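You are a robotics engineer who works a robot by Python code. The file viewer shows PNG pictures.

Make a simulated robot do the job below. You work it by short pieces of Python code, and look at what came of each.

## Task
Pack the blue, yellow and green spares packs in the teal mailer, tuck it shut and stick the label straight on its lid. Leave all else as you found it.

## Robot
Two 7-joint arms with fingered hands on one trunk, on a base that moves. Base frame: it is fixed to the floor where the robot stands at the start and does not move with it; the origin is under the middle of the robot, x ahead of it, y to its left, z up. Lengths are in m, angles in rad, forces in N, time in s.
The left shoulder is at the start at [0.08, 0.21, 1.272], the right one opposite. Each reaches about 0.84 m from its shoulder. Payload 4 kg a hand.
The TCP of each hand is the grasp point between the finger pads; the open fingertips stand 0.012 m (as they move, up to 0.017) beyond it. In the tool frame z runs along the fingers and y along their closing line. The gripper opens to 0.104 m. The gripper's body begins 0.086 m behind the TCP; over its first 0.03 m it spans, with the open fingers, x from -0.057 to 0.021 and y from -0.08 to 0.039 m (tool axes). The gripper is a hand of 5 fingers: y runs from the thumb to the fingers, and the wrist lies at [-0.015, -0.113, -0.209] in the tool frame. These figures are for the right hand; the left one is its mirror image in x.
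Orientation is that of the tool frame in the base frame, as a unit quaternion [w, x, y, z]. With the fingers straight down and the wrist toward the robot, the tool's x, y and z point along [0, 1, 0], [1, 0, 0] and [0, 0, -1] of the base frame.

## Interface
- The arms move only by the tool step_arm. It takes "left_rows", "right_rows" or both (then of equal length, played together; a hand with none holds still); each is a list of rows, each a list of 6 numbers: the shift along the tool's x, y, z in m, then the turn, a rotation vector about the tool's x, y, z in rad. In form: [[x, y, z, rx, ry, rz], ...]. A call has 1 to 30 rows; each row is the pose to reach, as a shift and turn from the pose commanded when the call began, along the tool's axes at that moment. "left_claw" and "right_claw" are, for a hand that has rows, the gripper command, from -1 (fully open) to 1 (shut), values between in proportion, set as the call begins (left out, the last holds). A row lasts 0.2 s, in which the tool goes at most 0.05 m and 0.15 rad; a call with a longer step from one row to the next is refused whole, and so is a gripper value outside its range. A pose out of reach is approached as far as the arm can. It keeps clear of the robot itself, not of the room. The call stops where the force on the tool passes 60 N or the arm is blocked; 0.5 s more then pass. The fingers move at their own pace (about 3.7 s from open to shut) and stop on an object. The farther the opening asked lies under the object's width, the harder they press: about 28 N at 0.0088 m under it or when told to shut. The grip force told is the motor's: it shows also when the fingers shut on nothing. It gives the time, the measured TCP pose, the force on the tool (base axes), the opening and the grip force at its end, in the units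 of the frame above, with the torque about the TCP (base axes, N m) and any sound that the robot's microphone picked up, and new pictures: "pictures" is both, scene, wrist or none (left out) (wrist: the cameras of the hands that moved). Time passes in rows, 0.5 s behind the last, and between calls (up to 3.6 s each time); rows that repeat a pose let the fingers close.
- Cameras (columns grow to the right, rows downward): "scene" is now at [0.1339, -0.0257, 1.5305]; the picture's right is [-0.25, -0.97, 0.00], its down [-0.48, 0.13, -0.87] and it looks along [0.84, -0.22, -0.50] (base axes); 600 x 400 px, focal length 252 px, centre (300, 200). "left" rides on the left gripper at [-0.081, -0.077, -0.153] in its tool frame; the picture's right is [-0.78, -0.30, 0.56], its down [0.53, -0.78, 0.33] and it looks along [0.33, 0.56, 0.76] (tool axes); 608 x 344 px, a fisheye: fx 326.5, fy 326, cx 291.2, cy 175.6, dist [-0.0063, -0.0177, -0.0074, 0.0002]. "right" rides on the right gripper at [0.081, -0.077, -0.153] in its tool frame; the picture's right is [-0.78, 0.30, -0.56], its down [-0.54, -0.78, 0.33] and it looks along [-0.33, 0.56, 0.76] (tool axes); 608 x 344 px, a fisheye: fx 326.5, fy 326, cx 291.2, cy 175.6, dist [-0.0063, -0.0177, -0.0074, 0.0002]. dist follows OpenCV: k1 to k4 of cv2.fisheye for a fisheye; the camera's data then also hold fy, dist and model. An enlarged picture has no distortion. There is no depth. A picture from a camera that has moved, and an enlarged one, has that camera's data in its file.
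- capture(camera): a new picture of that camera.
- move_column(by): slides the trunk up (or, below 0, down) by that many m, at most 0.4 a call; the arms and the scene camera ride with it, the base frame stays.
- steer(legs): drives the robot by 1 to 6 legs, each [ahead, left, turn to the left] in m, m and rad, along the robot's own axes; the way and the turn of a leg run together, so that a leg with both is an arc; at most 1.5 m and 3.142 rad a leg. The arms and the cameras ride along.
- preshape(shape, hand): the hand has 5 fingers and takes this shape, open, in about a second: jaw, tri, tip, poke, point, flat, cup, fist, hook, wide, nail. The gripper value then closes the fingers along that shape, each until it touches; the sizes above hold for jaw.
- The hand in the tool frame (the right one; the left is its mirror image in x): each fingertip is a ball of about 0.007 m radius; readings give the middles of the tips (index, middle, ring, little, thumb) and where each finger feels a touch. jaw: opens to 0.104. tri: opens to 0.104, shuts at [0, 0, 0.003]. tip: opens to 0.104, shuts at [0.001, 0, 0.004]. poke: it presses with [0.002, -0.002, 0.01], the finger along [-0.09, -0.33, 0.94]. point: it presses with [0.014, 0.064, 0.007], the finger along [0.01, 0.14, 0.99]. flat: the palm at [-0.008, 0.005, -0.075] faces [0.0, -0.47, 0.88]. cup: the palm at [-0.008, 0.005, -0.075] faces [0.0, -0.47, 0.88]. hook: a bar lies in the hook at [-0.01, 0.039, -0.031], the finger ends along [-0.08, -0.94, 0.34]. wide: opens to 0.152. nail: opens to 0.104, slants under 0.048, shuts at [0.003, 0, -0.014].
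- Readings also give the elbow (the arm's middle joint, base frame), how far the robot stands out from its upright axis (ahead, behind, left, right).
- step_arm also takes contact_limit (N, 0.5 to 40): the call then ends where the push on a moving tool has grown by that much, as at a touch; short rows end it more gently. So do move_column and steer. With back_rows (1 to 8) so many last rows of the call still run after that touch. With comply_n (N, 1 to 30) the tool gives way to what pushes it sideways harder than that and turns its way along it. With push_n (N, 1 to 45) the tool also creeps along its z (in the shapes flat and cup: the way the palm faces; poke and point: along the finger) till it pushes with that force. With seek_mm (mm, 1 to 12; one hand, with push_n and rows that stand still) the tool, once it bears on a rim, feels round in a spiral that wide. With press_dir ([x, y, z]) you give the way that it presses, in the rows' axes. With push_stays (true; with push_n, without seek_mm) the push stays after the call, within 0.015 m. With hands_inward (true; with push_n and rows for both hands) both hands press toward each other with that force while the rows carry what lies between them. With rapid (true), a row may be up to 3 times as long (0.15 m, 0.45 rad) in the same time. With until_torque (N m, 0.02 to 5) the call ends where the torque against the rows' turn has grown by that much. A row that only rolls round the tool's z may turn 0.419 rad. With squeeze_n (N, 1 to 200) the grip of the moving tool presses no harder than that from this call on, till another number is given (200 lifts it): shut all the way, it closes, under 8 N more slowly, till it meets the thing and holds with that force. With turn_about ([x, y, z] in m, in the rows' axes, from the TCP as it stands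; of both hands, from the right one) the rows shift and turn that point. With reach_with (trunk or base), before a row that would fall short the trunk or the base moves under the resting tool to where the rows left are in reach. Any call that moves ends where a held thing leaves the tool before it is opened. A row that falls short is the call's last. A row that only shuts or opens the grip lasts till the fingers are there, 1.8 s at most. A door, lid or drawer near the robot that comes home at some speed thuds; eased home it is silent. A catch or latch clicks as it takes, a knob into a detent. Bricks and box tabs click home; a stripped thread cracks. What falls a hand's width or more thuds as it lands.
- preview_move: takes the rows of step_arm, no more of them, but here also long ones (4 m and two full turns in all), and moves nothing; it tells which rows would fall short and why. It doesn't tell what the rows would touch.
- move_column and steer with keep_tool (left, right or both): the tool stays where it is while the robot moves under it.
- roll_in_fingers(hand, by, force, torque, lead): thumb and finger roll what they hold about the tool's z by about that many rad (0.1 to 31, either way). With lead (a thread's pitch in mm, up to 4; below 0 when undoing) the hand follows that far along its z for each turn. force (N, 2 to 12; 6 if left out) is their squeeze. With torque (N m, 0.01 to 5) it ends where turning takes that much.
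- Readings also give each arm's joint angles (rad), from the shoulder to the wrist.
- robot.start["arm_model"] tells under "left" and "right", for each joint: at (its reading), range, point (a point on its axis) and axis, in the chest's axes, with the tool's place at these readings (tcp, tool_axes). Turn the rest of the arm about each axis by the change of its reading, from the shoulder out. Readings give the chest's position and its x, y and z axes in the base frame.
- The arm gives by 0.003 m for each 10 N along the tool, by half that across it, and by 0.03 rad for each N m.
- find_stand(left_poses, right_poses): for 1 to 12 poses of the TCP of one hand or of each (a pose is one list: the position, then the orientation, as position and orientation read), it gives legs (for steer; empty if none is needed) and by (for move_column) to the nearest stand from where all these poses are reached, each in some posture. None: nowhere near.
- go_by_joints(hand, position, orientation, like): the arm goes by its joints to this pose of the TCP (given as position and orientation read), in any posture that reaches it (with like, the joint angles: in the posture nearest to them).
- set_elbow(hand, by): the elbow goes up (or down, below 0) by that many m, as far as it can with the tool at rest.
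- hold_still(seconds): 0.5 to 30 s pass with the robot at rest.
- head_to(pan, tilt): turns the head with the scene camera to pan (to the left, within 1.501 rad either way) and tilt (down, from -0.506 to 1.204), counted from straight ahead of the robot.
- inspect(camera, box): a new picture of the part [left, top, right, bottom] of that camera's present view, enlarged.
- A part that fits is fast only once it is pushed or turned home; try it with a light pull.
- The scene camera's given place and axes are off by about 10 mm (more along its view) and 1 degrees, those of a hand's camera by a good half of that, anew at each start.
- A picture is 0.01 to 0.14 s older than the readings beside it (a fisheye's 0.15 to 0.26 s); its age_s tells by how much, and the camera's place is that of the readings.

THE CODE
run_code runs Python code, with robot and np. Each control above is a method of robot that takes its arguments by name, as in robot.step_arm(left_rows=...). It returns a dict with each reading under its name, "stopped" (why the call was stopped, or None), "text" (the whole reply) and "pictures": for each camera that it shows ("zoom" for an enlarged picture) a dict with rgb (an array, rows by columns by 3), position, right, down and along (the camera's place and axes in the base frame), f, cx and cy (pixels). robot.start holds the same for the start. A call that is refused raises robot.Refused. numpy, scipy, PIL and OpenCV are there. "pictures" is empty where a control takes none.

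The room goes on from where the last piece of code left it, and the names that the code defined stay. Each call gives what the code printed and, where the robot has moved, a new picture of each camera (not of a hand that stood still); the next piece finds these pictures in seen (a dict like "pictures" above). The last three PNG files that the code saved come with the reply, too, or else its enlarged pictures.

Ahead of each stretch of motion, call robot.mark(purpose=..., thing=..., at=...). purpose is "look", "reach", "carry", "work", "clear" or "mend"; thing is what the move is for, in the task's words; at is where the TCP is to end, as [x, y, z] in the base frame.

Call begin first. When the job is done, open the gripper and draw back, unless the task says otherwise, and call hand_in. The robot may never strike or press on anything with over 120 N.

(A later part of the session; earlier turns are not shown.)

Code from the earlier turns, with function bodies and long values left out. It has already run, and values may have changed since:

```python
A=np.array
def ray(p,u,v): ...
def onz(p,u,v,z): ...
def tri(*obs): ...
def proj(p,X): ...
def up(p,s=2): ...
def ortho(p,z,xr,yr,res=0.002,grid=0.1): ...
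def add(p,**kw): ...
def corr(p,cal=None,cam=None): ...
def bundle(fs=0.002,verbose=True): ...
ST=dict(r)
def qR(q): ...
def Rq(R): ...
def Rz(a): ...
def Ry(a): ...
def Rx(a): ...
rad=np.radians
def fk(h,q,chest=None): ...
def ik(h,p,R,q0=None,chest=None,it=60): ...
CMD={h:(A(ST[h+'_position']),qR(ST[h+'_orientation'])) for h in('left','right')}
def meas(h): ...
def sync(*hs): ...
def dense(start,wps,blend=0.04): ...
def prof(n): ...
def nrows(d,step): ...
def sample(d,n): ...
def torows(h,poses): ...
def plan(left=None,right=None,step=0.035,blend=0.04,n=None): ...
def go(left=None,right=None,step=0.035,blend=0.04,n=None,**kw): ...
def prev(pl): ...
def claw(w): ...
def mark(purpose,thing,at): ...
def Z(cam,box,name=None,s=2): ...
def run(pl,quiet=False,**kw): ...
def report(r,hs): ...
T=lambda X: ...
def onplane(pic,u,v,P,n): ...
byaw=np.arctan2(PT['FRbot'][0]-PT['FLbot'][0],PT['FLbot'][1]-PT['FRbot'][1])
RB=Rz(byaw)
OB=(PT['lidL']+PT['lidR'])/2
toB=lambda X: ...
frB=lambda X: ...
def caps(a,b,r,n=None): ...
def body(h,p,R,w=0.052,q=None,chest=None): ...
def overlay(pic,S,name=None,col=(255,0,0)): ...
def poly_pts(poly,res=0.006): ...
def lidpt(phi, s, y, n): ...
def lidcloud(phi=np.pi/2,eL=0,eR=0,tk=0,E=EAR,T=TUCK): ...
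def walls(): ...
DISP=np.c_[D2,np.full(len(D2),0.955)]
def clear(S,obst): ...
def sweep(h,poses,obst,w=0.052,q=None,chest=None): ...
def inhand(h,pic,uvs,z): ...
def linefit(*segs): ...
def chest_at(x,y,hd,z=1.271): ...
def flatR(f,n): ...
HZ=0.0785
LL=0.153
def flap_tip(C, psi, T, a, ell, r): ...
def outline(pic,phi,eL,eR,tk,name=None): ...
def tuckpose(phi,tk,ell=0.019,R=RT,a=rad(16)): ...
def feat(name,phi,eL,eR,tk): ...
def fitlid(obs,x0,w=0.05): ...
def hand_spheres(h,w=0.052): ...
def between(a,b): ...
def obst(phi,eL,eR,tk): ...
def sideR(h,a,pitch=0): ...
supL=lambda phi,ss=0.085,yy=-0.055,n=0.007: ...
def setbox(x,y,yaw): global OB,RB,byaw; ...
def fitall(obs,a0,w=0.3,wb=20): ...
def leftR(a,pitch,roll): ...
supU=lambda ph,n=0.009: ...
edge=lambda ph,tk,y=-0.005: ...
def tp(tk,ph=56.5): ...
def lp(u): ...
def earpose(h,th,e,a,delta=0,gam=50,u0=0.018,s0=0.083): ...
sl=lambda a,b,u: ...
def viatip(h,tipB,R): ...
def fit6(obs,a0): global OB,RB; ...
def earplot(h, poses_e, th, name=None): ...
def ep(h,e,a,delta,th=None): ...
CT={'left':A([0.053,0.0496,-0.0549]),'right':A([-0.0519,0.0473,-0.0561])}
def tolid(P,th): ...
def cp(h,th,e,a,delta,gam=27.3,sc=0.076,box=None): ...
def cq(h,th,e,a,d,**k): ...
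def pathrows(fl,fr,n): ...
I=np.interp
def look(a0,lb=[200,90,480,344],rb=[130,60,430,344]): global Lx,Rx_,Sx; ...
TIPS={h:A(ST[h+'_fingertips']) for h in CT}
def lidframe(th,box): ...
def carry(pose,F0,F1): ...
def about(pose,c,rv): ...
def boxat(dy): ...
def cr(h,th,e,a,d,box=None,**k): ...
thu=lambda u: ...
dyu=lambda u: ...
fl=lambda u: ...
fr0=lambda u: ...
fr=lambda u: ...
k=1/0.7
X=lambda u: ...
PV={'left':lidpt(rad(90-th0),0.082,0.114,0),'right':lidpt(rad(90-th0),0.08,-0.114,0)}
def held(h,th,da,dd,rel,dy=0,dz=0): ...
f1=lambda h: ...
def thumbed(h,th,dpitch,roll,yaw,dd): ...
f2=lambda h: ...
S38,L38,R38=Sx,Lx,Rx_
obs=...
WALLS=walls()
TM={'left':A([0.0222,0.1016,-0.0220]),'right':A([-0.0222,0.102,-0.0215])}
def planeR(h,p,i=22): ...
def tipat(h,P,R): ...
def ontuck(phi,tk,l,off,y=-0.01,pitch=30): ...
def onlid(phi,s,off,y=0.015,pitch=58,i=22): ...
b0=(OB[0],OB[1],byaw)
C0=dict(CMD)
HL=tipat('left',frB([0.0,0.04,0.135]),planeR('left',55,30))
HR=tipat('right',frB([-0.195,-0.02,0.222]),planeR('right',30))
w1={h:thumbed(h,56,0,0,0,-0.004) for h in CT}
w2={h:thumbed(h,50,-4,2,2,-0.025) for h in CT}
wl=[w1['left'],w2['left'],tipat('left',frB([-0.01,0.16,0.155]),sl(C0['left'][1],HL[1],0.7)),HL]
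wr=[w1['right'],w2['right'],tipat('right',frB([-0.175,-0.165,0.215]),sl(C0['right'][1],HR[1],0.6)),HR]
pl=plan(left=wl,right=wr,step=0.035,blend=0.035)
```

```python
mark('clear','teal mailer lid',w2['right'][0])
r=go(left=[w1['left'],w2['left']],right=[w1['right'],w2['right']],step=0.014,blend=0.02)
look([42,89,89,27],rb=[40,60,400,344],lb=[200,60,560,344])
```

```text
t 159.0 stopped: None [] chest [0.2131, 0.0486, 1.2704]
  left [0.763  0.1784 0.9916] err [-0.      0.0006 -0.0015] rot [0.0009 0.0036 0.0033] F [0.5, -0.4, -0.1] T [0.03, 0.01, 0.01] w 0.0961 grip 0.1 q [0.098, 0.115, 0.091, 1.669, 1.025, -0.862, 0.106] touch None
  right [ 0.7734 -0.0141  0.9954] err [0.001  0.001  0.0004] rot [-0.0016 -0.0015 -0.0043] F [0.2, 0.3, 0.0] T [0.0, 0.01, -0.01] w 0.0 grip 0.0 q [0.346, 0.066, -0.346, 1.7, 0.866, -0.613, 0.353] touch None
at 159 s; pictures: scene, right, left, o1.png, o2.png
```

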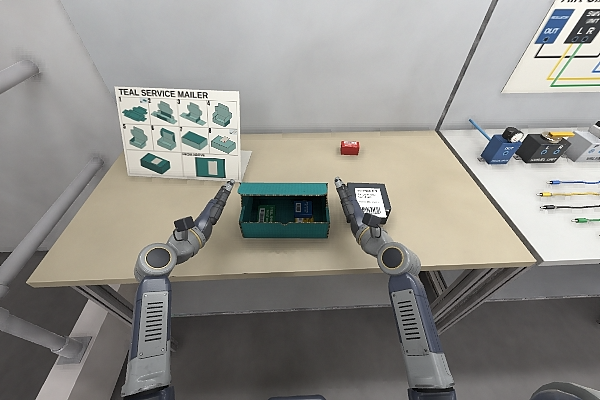

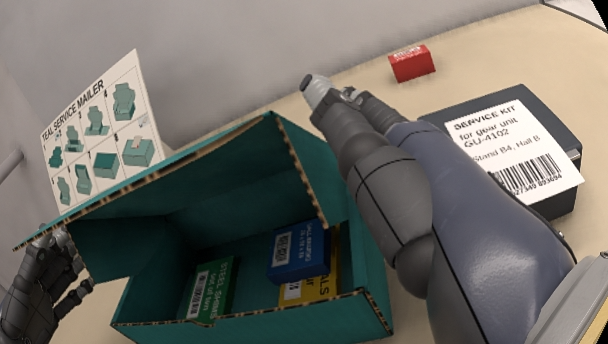

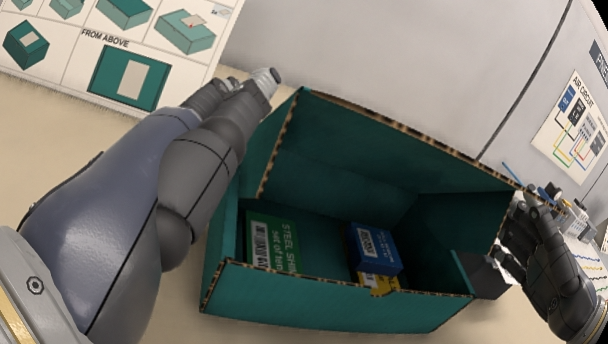

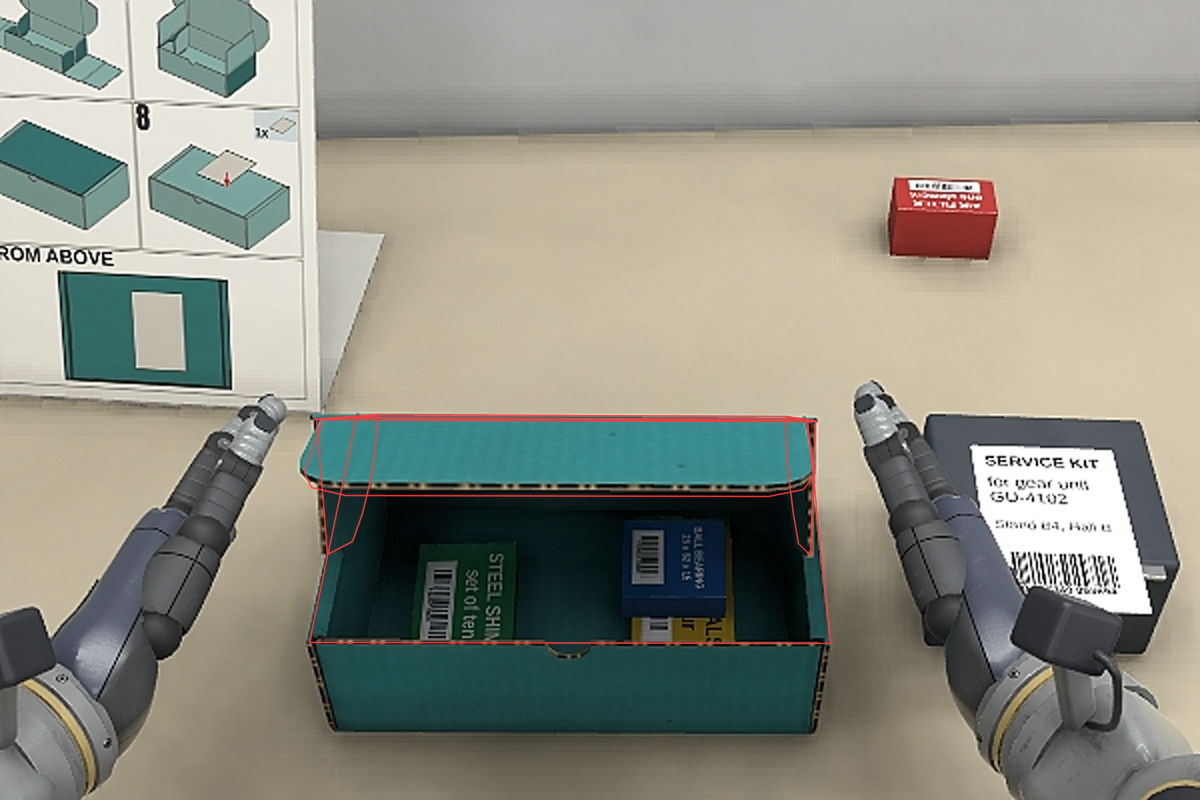

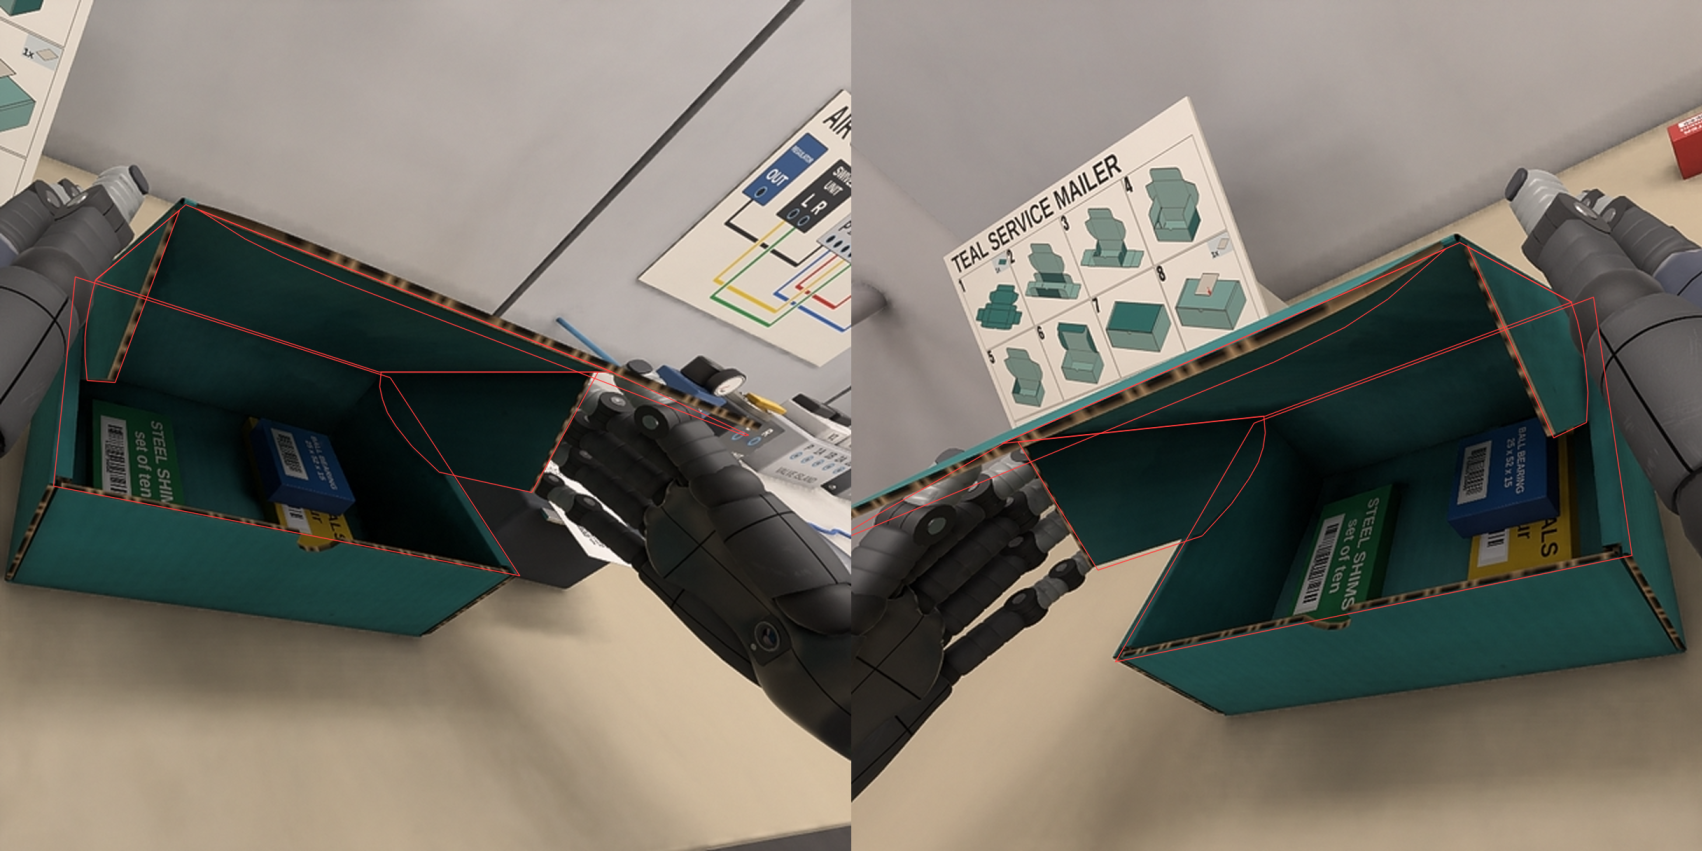

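```python
S39,L39,R39=Sx,Lx,Rx_
obs=[(S39,'edge',570,488),(S39,'FLtop',320,641),(S39,'FLbot',336,730),(S39,'FRbot',814,732),(S39,'FRtop',822,644),(S39,'notchL',545,642),(S39,'notchR',592,643),
(R39,'edge',X(1200),352*k),(L39,'edge',400*k,282*k),(R39,'FLbot',X(1226),714*k),(R39,'FRbot',X(1680),650*k),(L39,'FRbot',422*k,635*k),(L39,'FLbot',10*k,579*k),(R39,'lidR',X(1456),240*k),(L39,'lidL',183*k,203*k),(R39,'earRtip',X(1554),434*k),(L39,'earLtip',119*k,380*k)]
ang=fitall(obs,[42,89,89,26],wb=2);WALLS=walls();PH,TK=np.degrees(ang[[0,3]])
PL=onlid(PH,0.018,0.013,y=0.01,pitch=52,i=26);PR=ontuck(PH,TK,0.055,0.013,y=-0.005)
C0=dict(CMD)
wl=[tipat('left',frB([-0.012,0.145,0.15]),sl(C0['left'][1],PL[1],0.65)),tipat('left',frB([-0.002,0.03,0.118]),PL[1]),PL]
wr=[tipat('right',frB([-0.15,-0.17,0.21]),sl(C0['right'][1],PR[1],0.6)),tipat('right',frB([-0.17,-0.03,0.228]),PR[1]),PR]
pl=plan(left=wl,right=wr,step=0.035,blend=0.04);print(len(pl['left']))
O=obst(PH,89,89,TK)
for h in CT:sweep(h,pl[h],O,'flat')
```

```text
phi,eL,eR,tk [42.0178 91.1412 88.0678 22.1199] box [0.9216 0.0801 0.879 ] -0.7607537321820145 res [-7.3 -3.4 -2.7  0.4 -1.  -2.4 -1.9 -1.7 -4.3  0.3 -1.7  0.1 -2.6  7.8 -4.6  2.7  4.4  4.6  3.6 -2.3  0.5 -0.8  3.9  1.8  0.6  0.4 -1.  -0.  -0.1 -0.2  1. ]
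15
left ik err 0.0 q [-0.0283  1.0733 -0.256   0.8191  0.6044 -1.6091  0.003 ] {'lid': (0.0062, 14), 'earL': (0.0133, 1), 'earR': (0.0841, 14), 'tuck': (0.0162, 1), 'walls': (0.0156, 14), 'card': (0.1475, 9), 'disp': (0.1716, 14), 'table': (0.088, 0), 'wall': (0.4153, 12)}
right ik err 0.0001 q [ 0.0453  0.7181 -0.6186  1.9477  0.3728 -1.8294  0.5892] {'lid': (0.0188, 0), 'earL': (0.1126, 14), 'earR': (0.0195, 0), 'tuck': (0.0065, 14), 'walls': (0.0472, 0), 'card': (0.3476, 14), 'disp': (0.0134, 0), 'table': (0.0871, 0), 'wall': (0.4761, 0)}
at 159 s; pictures: none, as the robot has not moved
```

```python
mark('reach','teal mailer tuck flap',PR[0])
r=run(pl)
def tk_pose(phi,tk,off=0.0065):return ontuck(phi,tk,0.055-0.005*rad(tk-phi-(TK-PH)),off,y=-0.005)
def ld_pose(phi,dz,s=0.018):
    p,R=onlid(phi,s,0.0065,y=0.01,pitch=52,i=26);return p-A([0,0,dz]),R
if not r['stopped']:
    U=[0,.08,.6,.8,1]
    ph=lambda u:I(u,U,[PH,PH,30,27.5,27.5])
    fr=lambda u:tk_pose(ph(u),I(u,U,[TK,TK,34,47,64]),I(u,U,[0.013,.0065,.0065,.0065,.0065]))
    fl=lambda u:(lambda P:(P[0]+(PL[0]-ld_pose(PH,0)[0])*I(u,[0,.4],[1,0]),P[1]))(ld_pose(ph(u),I(u,[0,.4,.7,1],[0,0,0.007,0.008])))
    pl=pathrows(fl,fr,14)
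    mark('work','teal mailer tuck flap',tk_pose(21,105)[0])
    r=run(pl)
    look([27.5,89,89,62],rb=[100,20,460,344],lb=[140,20,500,344])
    print(ST['left_fingertips'],ST['right_fingertips'])
```

```text
t 162.4 stopped: None [] chest [0.2149, 0.0486, 1.2707]
  left [0.8145 0.1077 1.0018] err [0.0001 0.0014 0.0002] rot [ 0.0031  0.0057 -0.0025] F [0.7, -0.6, 0.2] T [-0.03, 0.0, -0.01] w 0.0961 grip 0.0 q [-0.028, 1.066, -0.253, 0.843, 0.599, -1.625, 0.012] touch None
  right [0.6572 0.0699 1.0744] err [0.0016 0.0006 0.0004] rot [-0.0062  0.0005 -0.0024] F [0.2, 0.0, -0.3] T [-0.02, 0.0, -0.02] w 0.0 grip 0.1 q [0.049, 0.728, -0.641, 1.958, 0.372, -1.838, 0.611] touch None
t 165.7 stopped: None [] chest [0.2144, 0.0492, 1.2719]
  left [0.8076 0.1073 0.9894] err [0.0015 0.0009 0.0034] rot [-0.0006 -0.0094  0.0005] F [0.1, -1.3, 2.4] T [-0.06, -0.3, -0.03] w 0.0961 grip 0.0 q [-0.021, 1.009, -0.255, 0.894, 0.593, -1.607, 0.009] touch [None, [0.0123, 0.106, -0.0142], [0.0347, 0.0982, -0.019], None, None]
  right [0.6375 0.0713 0.9878] err [0.0008 0.0018 0.0011] rot [-0.0027 -0.0119 -0.002 ] F [-2.0, -0.6, 2.6] T [0.03, -0.26, 0.06] w 0.0 grip 0.1 q [0.162, 0.401, -0.784, 1.981, 0.183, -1.583, 0.515] touch [None, [-0.0132, 0.1081, -0.0147], None, None, None]
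[[-0.0123, 0.0961, -0.0253], [0.0113, 0.1054, -0.0201], [0.0327, 0.0983, -0.024], [0.0539, 0.073, -0.0337], [-0.0408, 0.0566, -0.0473]] [[0.0124, 0.0958, -0.0245], [-0.0108, 0.1066, -0.0206], [-0.0335, 0.0981, -0.0246], [-0.0554, 0.0761, -0.0355], [0.0401, 0.0574, -0.0471]]
at 166 s; pictures: scene, right, left, o1.png, o2.png
```

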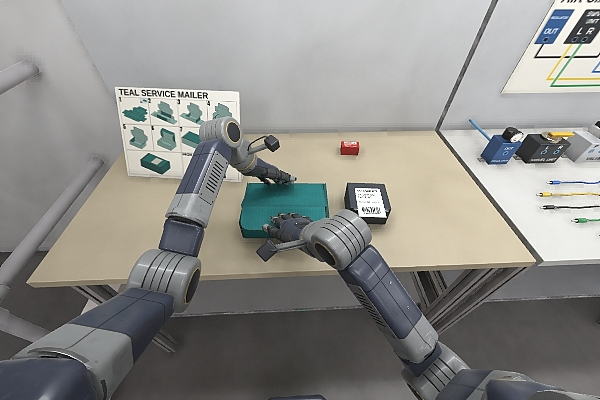

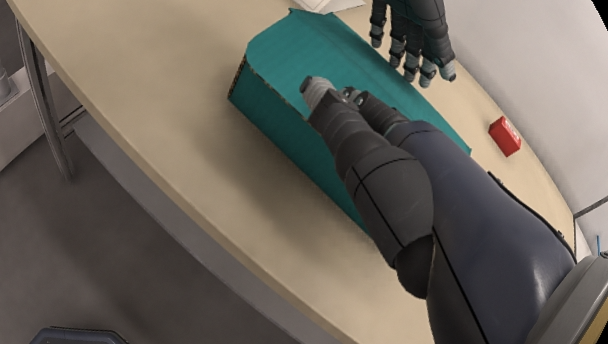

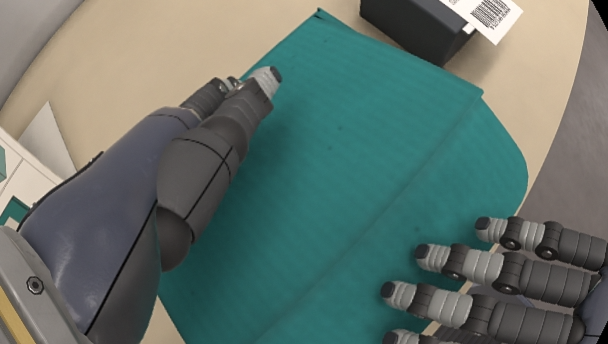

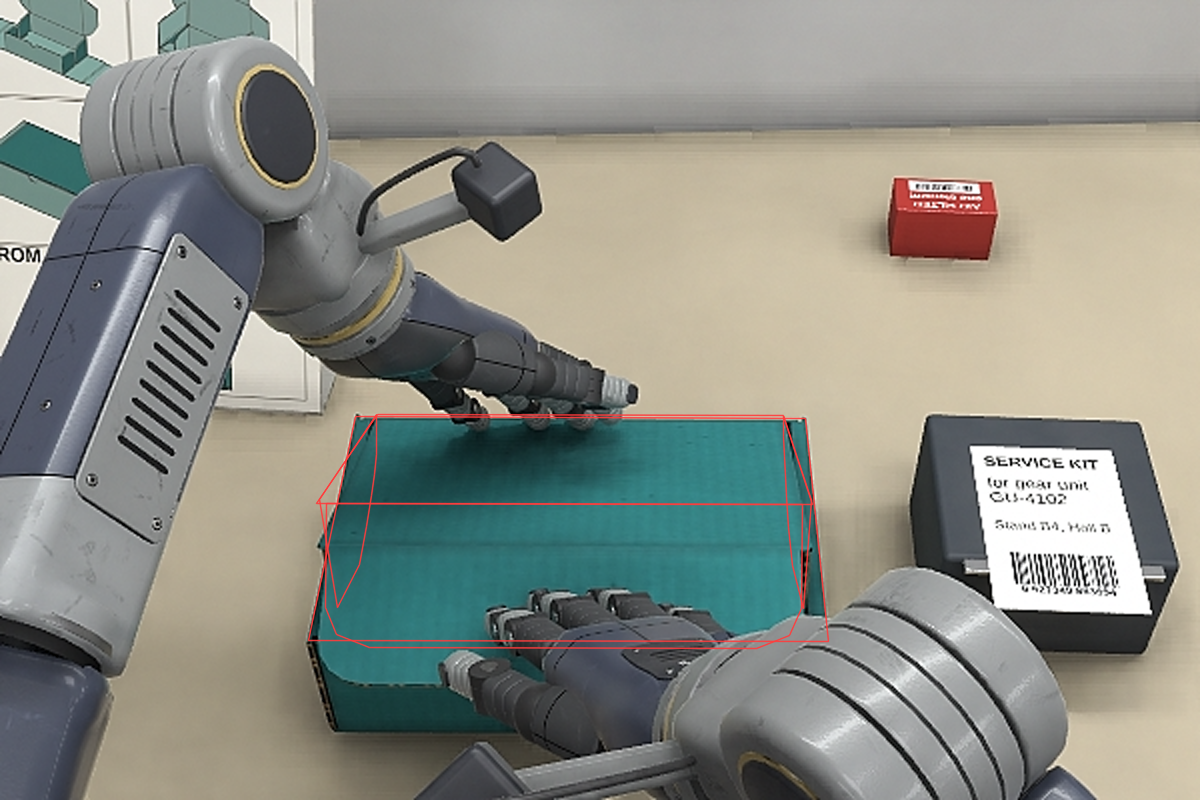

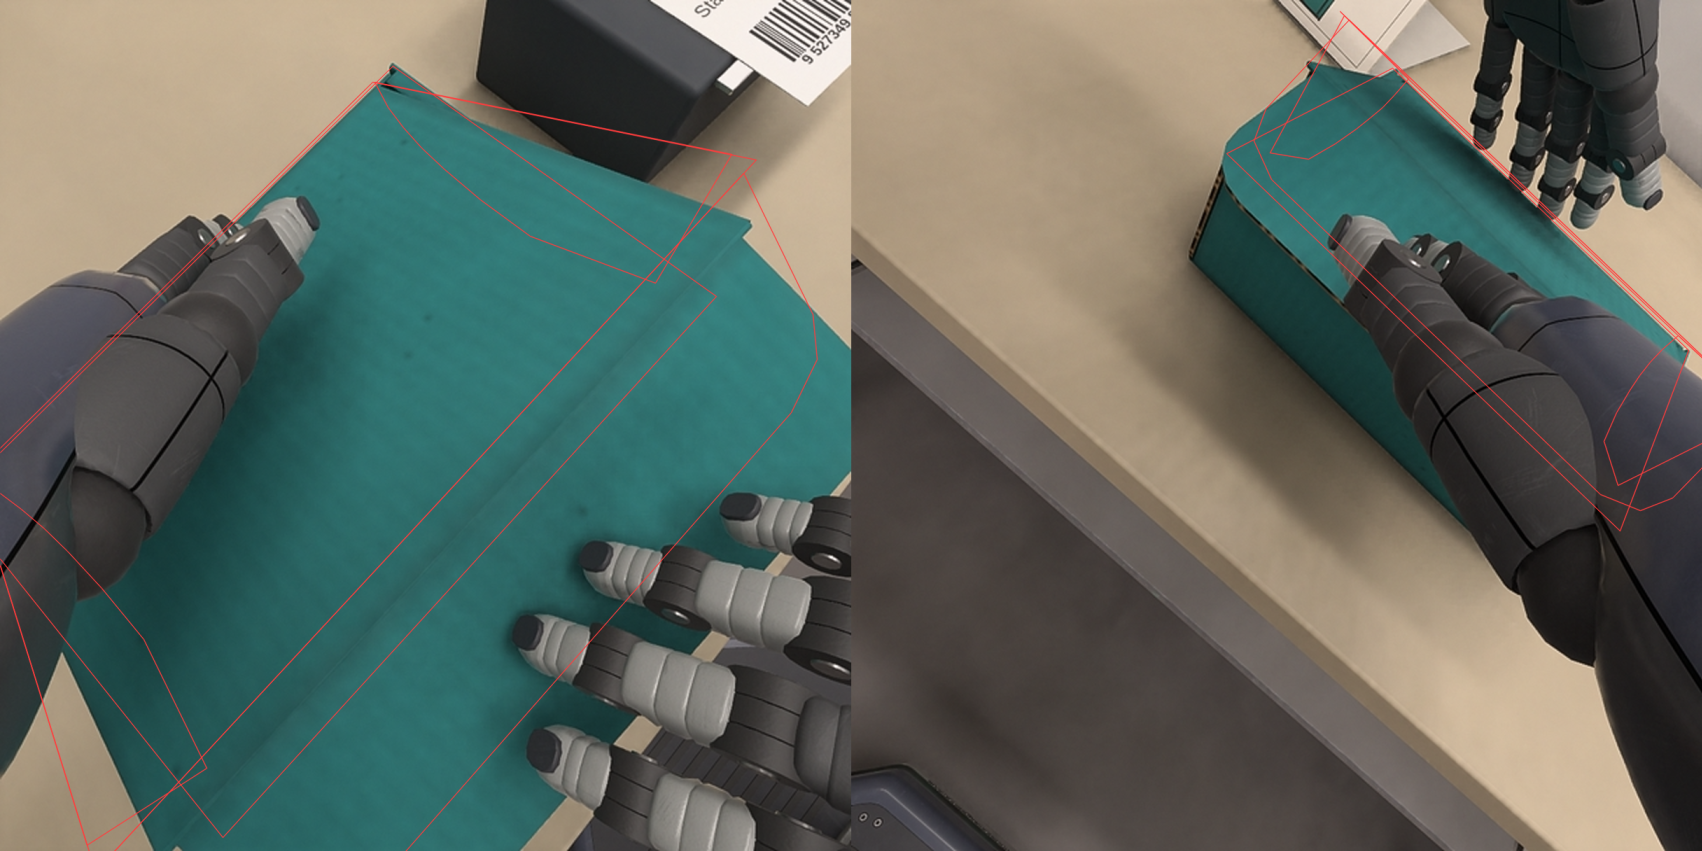

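```python
S40,L40,R40=Sx,Lx,Rx_
obs=[(S40,'edge',400,685),(S40,'FLbot',336,730),(S40,'crease',570,546),(R40,'edge',X(1290),254*k),(R40,'FLbot',X(1194),259*k),(R40,'lidL',X(1310),66*k),(L40,'lidR',749*k,225*k),(L40,'BRtop',392*k,65*k),(S40,'BRtop',805,417),(S40,'BLtop',357,416)]
ang=fitall(obs,[20,89,89,36],wb=20)
def tipstate(ang):
    p,R=meas('right');P=tolid(p+R.apply(A(ST['right_fingertips'])[1:3]),90-np.degrees(ang[0]));t=ang[3]
    out=np.c_[(P[:,0]-LL)*np.cos(t)+P[:,2]*np.sin(t),P[:,1],(P[:,0]-LL)*np.sin(t)-P[:,2]*np.cos(t)];print('l,y,off',out,'box',toB(p+R.apply(A(ST['right_fingertips'])[1:3])))
    p,R=meas('left');print('left',tolid(p+R.apply(A(ST['left_fingertips'])[1:3]),90-np.degrees(ang[0])))
tipstate(ang)
outline(L40,*ang,'o1.png')
```

```text
phi,eL,eR,tk [19.2769 89.     89.     39.8127] box [0.9216 0.0789 0.879 ] -0.8908653094738695 res [-0.7  2.2 -0.9  1.7  0.4 -3.2 -0.2 -2.2 -1.4 -2.  -2.5  1.4 -0.9  2.   0.4  0.3 -0.8]
l,y,off [[ 0.0324  0.0096  0.0112]
 [ 0.0329 -0.0149  0.0111]] box [[-0.1787  0.0096  0.1281]
 [-0.1791 -0.0149  0.1279]]
left [[ 0.0148  0.0004 -0.0068]
 [ 0.0131  0.0232 -0.0057]]
at 166 s; pictures: o1.png
```

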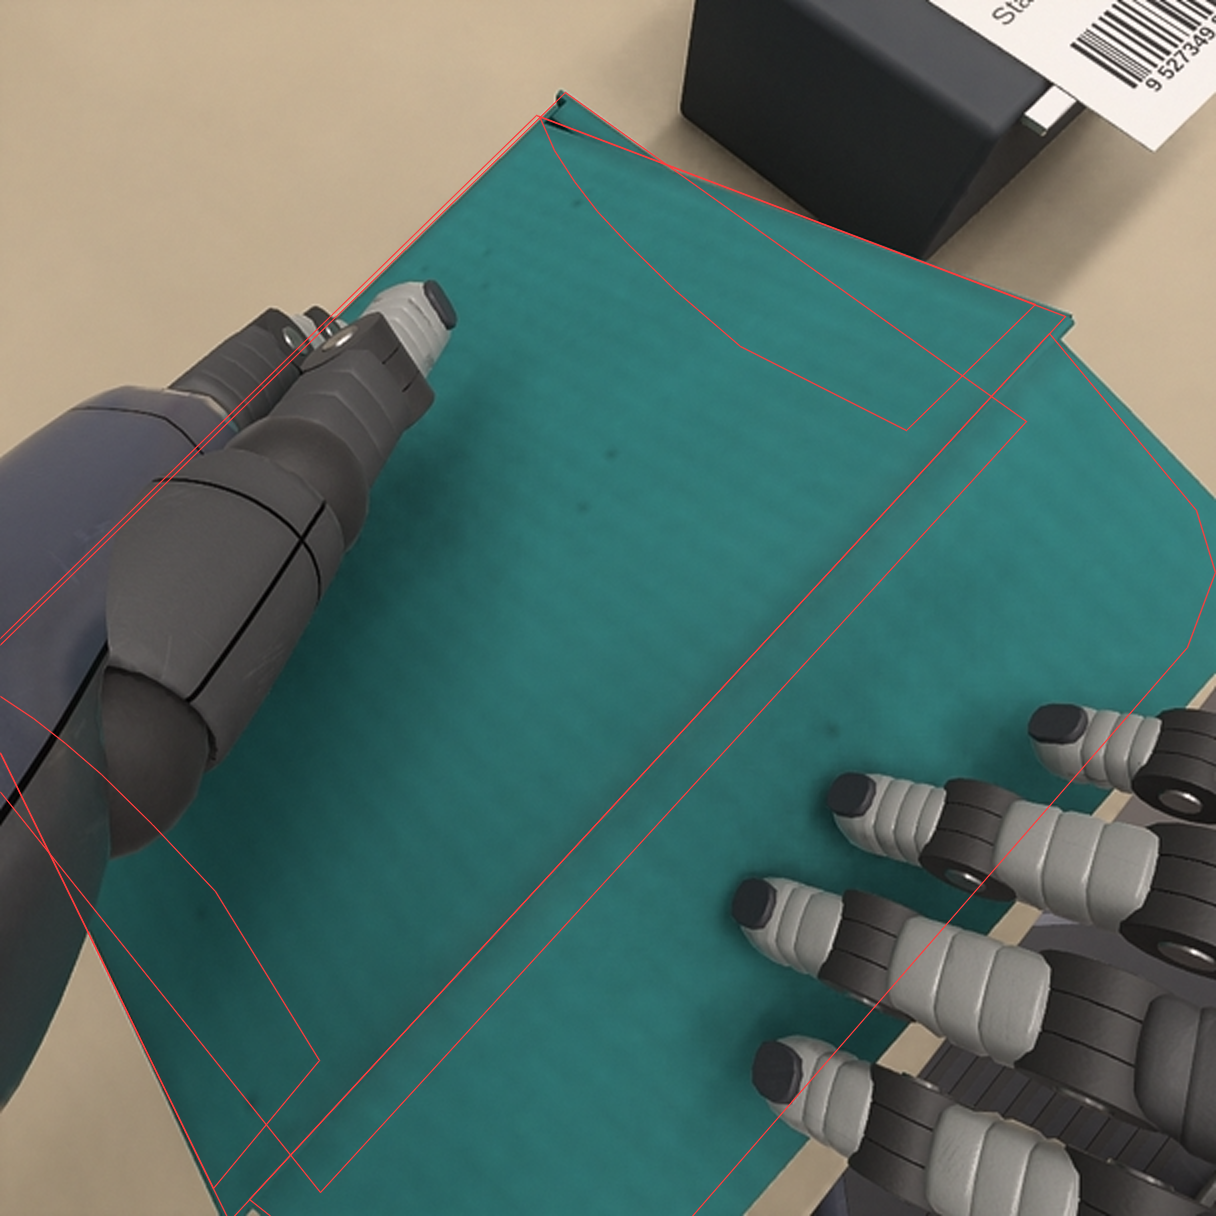

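```python
MT=A([-0.011,0.1064,-0.020])
def mid(x,z,pitch,i=14,y=0.0):
    R=planeR('right',pitch,i);return frB([x,y,z])-R.apply(MT),R
P=mid(-0.2075,0.1245,30,y=-0.002)
mark('mend','teal mailer tuck flap',P[0])
r=go(right=[P],left=[(CMD['left'][0]-A([0,0,0.002]),CMD['left'][1])],step=0.012)
L41=Z('left',[400,200,608,344],'l41.png');R41=Z('right',[200,0,400,160],'r41.png');S41=Z('scene',[230,170,340,250],'s41.png')
p,R=meas('right');print(toB(p+R.apply(A(ST['right_fingertips'])[:4])))
```

```text
t 167.6 stopped: None [] chest [0.2142, 0.0472, 1.2706]
  left [0.8072 0.106  0.9852] err [ 0.0011 -0.0004  0.0012] rot [-0.0022 -0.0105  0.001 ] F [1.4, 0.2, 2.8] T [-0.07, -0.36, 0.0] w 0.0961 grip 0.0 q [-0.021, 1.004, -0.255, 0.901, 0.592, -1.602, 0.009] touch [None, [0.012, 0.1058, -0.014], [0.0336, 0.0975, -0.0187], None, None]
  right [0.6081 0.073  0.9885] err [0.0013 0.001  0.0014] rot [ 0.0039 -0.0091  0.0011] F [-0.1, 0.3, 1.1] T [0.03, -0.11, -0.01] w 0.0 grip 0.1 q [0.063, 0.384, -0.843, 2.044, -0.007, -1.721, 0.696] touch [None, [-0.0124, 0.1069, -0.0131], None, None, None]
[[-0.2215  0.0189  0.1343]
 [-0.2061 -0.0011  0.1261]
 [-0.211  -0.0254  0.1278]
 [-0.226  -0.0523  0.1371]]
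at 168 s; pictures: scene, right, l41.png, r41.png, s41.png
```

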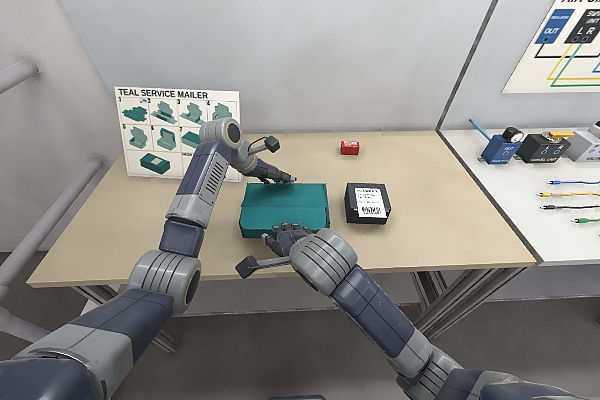

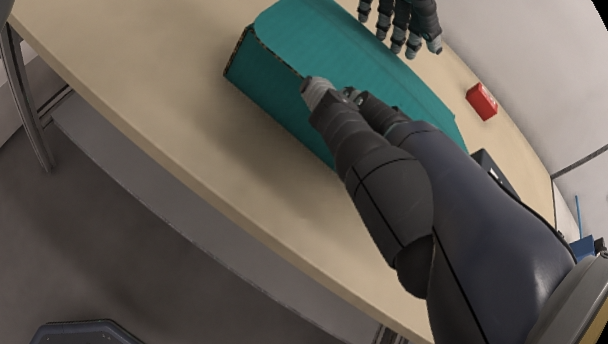

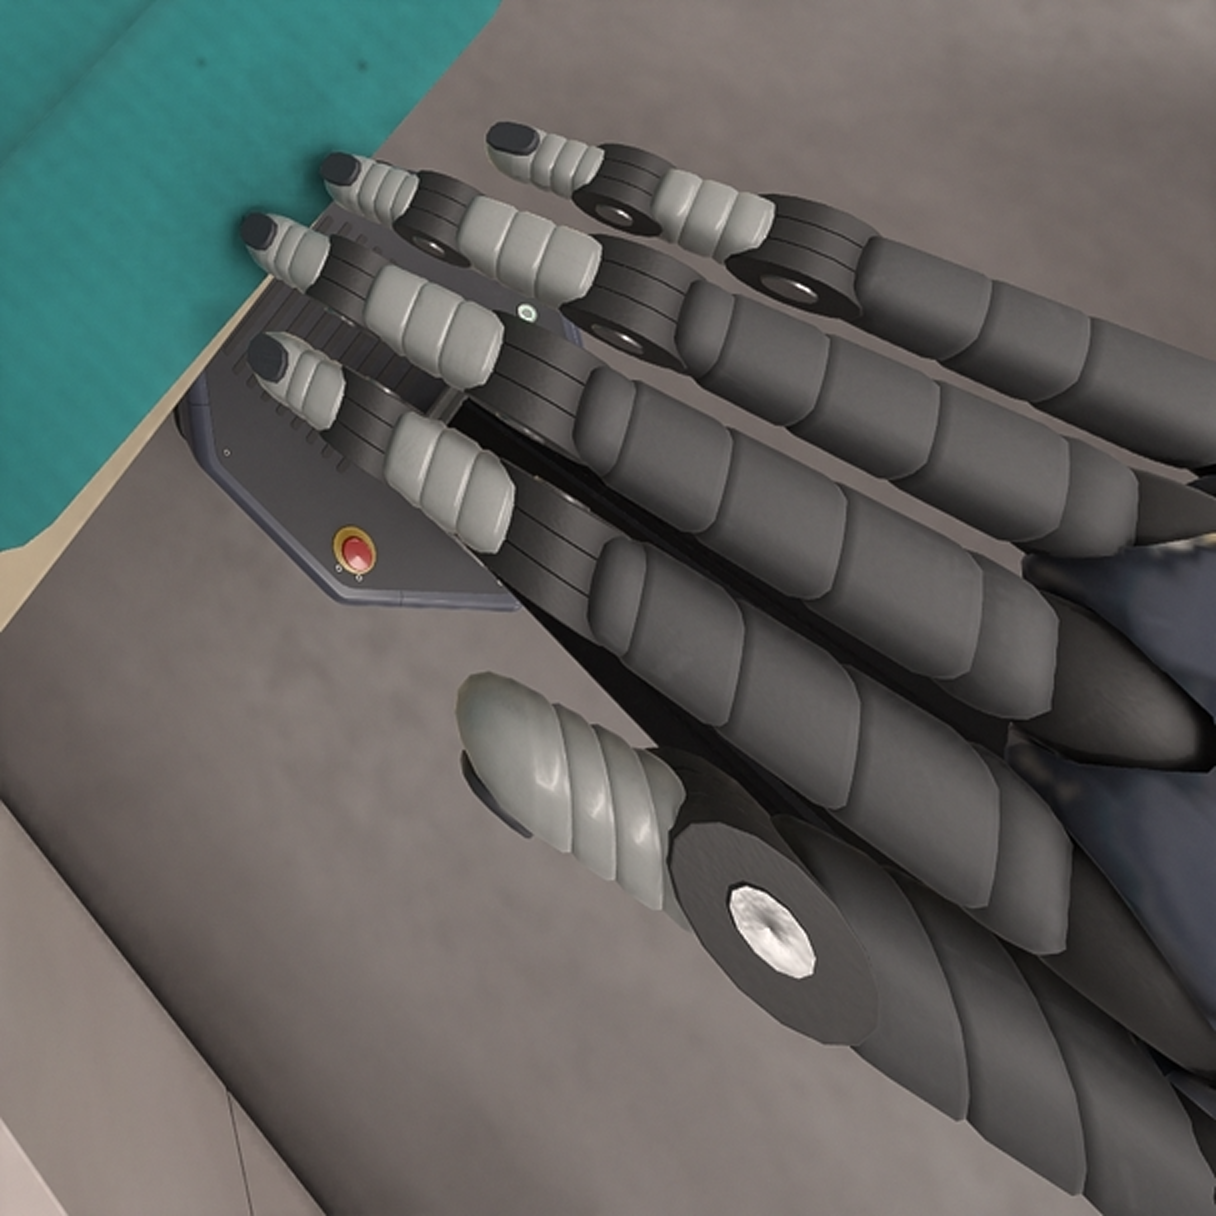

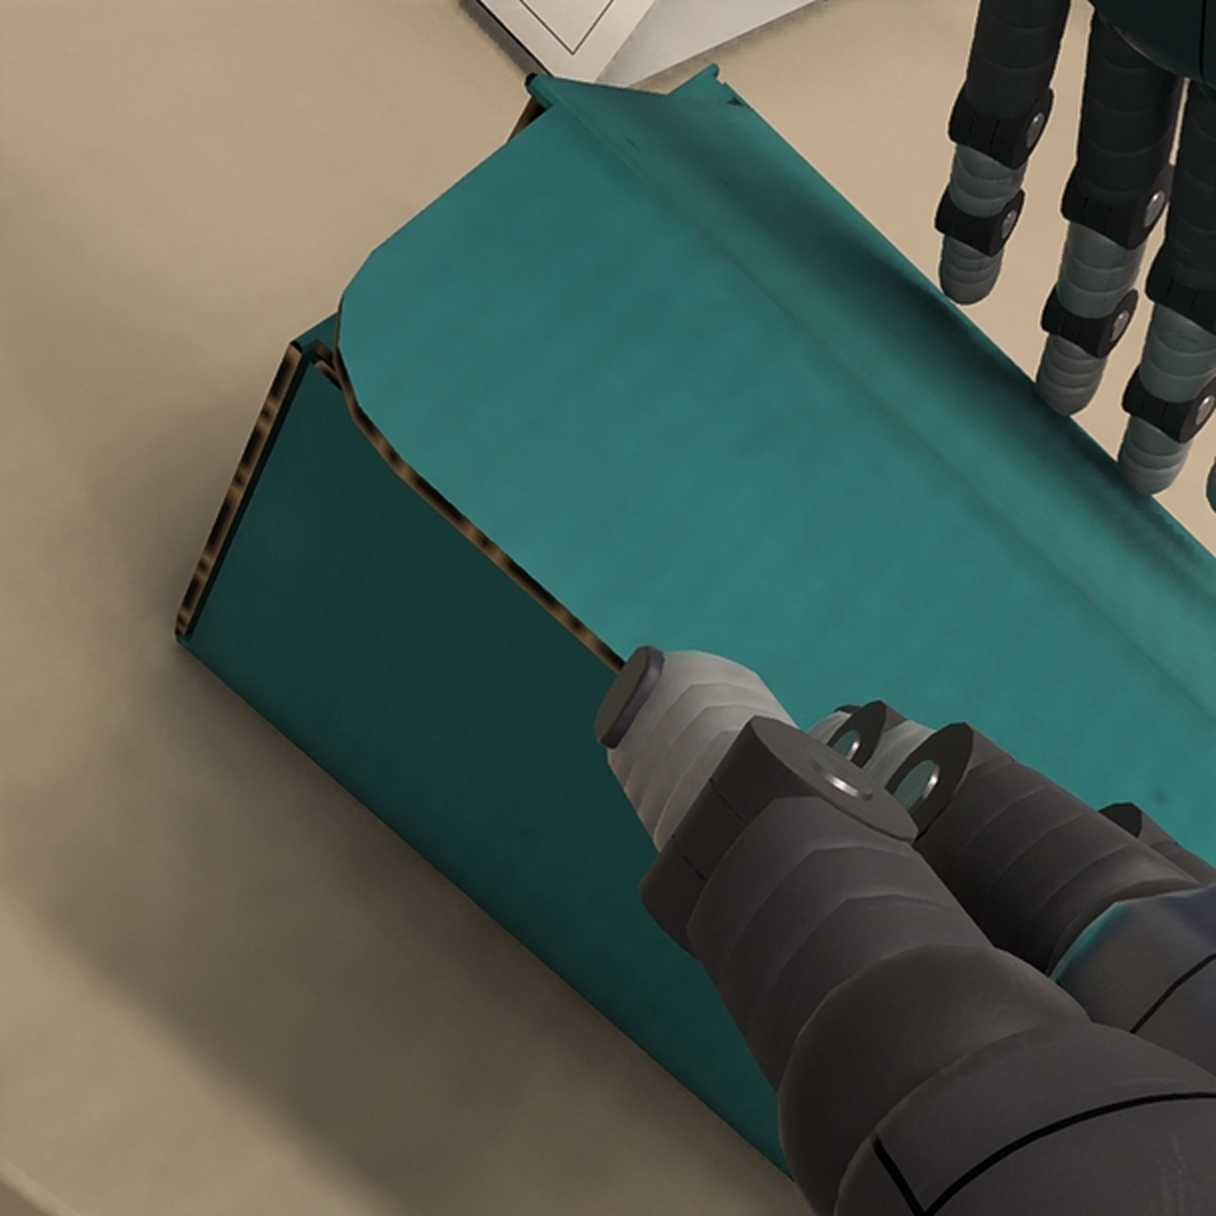

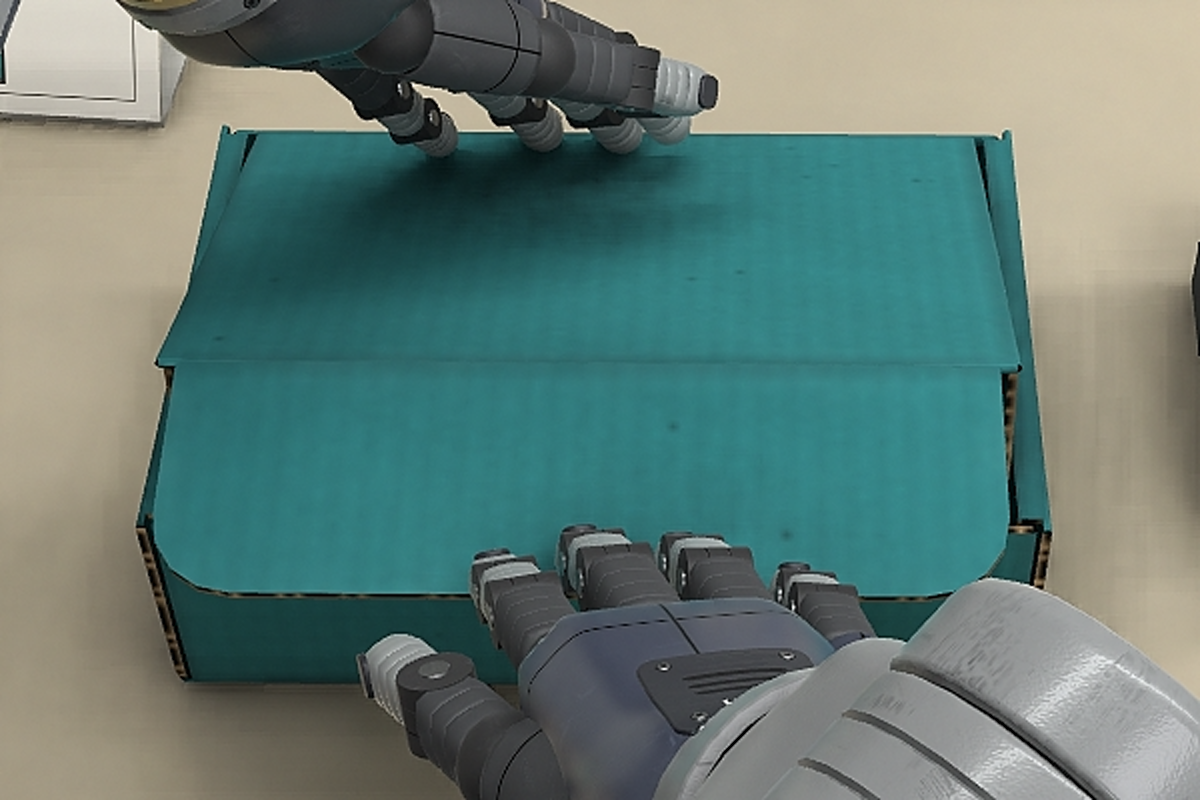

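```python
def xzline(obs):
    # rays to a line parallel to the hinge -> its (x,z) in the box frame
    M=[];b=[]
    for pic,u,v in obs:
        c=corr(pic);o=toB(c['position']);d=RB.inv().apply(c['right']*(u-c['cx'])/c['f']+c['down']*(v-c['cy'])/c['f']+c['along'])
        n=A([d[2],-d[0]]);n/=np.linalg.norm(n);M.append(n);b.append(n@o[[0,2]])
    x=np.linalg.lstsq(A(M),A(b),rcond=None)[0];print(x.round(4),'res',(A(M)@x-b).round(4));return x
xzline([(L41,180,378),(R41,520,558),(S41,400,593)])
xzline([(L41,60,108),(R41,535,77),(S41,600,363)])
xzline([(L41,263,240),(S41,583,548)])
p,R=meas('right');TT=p+R.apply(A(ST['right_fingertips']))
print(proj(corr(L41),TT),proj(corr(S41),TT))
```

```text
[-0.2106  0.1156] res [-0.0001 -0.0003  0.0003]
[-0.145   0.1275] res [-0.0002 -0.0004  0.0005]
[-0.2017  0.1229] res [0. 0.]
[[301.3518 391.2548]
 [285.3306 255.4781]
 [372.0786 196.6881]
 [534.191  164.6951]
 [546.2044 788.4871]] [[497.8087 584.4823]
 [586.0527 554.6906]
 [684.5229 566.798 ]
 [796.5221 593.9879]
 [403.763  668.3542]]
at 168 s; pictures: none, as the robot has not moved
```

```python
def ballpos(phi,tk,tilt,l=0.0667):
    C=A([-LL*np.cos(rad(phi)),HZ+LL*np.sin(rad(phi))]);ps=rad(tk-phi)
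    if tilt<0:l+=0.0058*rad(tilt);tilt=0
    return C+l*A([-np.cos(ps),-np.sin(ps)])+0.0058*A([-np.sin(ps+rad(tilt)),np.cos(ps+rad(tilt))])
OFF=toB(CMD['right'][0]+CMD['right'][1].apply(MT))[[0,2]]-A([-0.2025,0.1232]);print(OFF)
def tkp(phi,tk,pitch,F=0):
    tilt=27-(tk-phi-10.3)+(30-pitch);b=ballpos(phi,tk,tilt)+OFF+0.0006*F*A([0.9,-0.3])
    return mid(b[0],b[1],pitch,y=-0.001)
p0=CMD['right'];p1=tkp(18.7,29,30)
rows=[(p0[0]+(p1[0]-p0[0])*u,p1[1]) for u in(0.4,0.85)]
for u in np.r_[0.02,prof(10)[0]]:rows.append(tkp(18.7+0.8*u,29+36*u,30-14*min(1,u*1.4),3*min(1,u*1.5)))
mark('work','teal mailer tuck flap',tkp(22,105,20)[0])
r=run({'right':rows})
def look2():
    global Sx,Lx,Rx_
    Lx=Z('left',[330,170,540,344],'l41.png');Rx_=Z('right',[200,0,400,160],'r41.png');Sx=Z('scene',[230,170,340,250],'s41.png')
    p,R=meas('right');print(toB(p+R.apply(A(ST['right_fingertips'])[1:3])))
look2()
```

```text
[-0.005   0.0013]
t 170.7 stopped: None [] chest [0.213, 0.0487, 1.2715]
  right [0.6229 0.0744 0.9246] err [0.0003 0.0016 0.001 ] rot [ 0.0008 -0.009  -0.0059] F [-2.4, -0.9, 1.1] T [-0.01, -0.24, -0.01] w 0.0 grip 0.1 q [0.176, -0.021, -0.916, 1.965, -0.424, -1.169, 0.583] touch [None, [-0.0115, 0.1071, -0.0143], None, None, None]
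[[-0.2012  0.0011  0.0865]
 [-0.2025 -0.0238  0.0898]]
at 171 s; pictures: scene, right, l41.png, r41.png, s41.png
```

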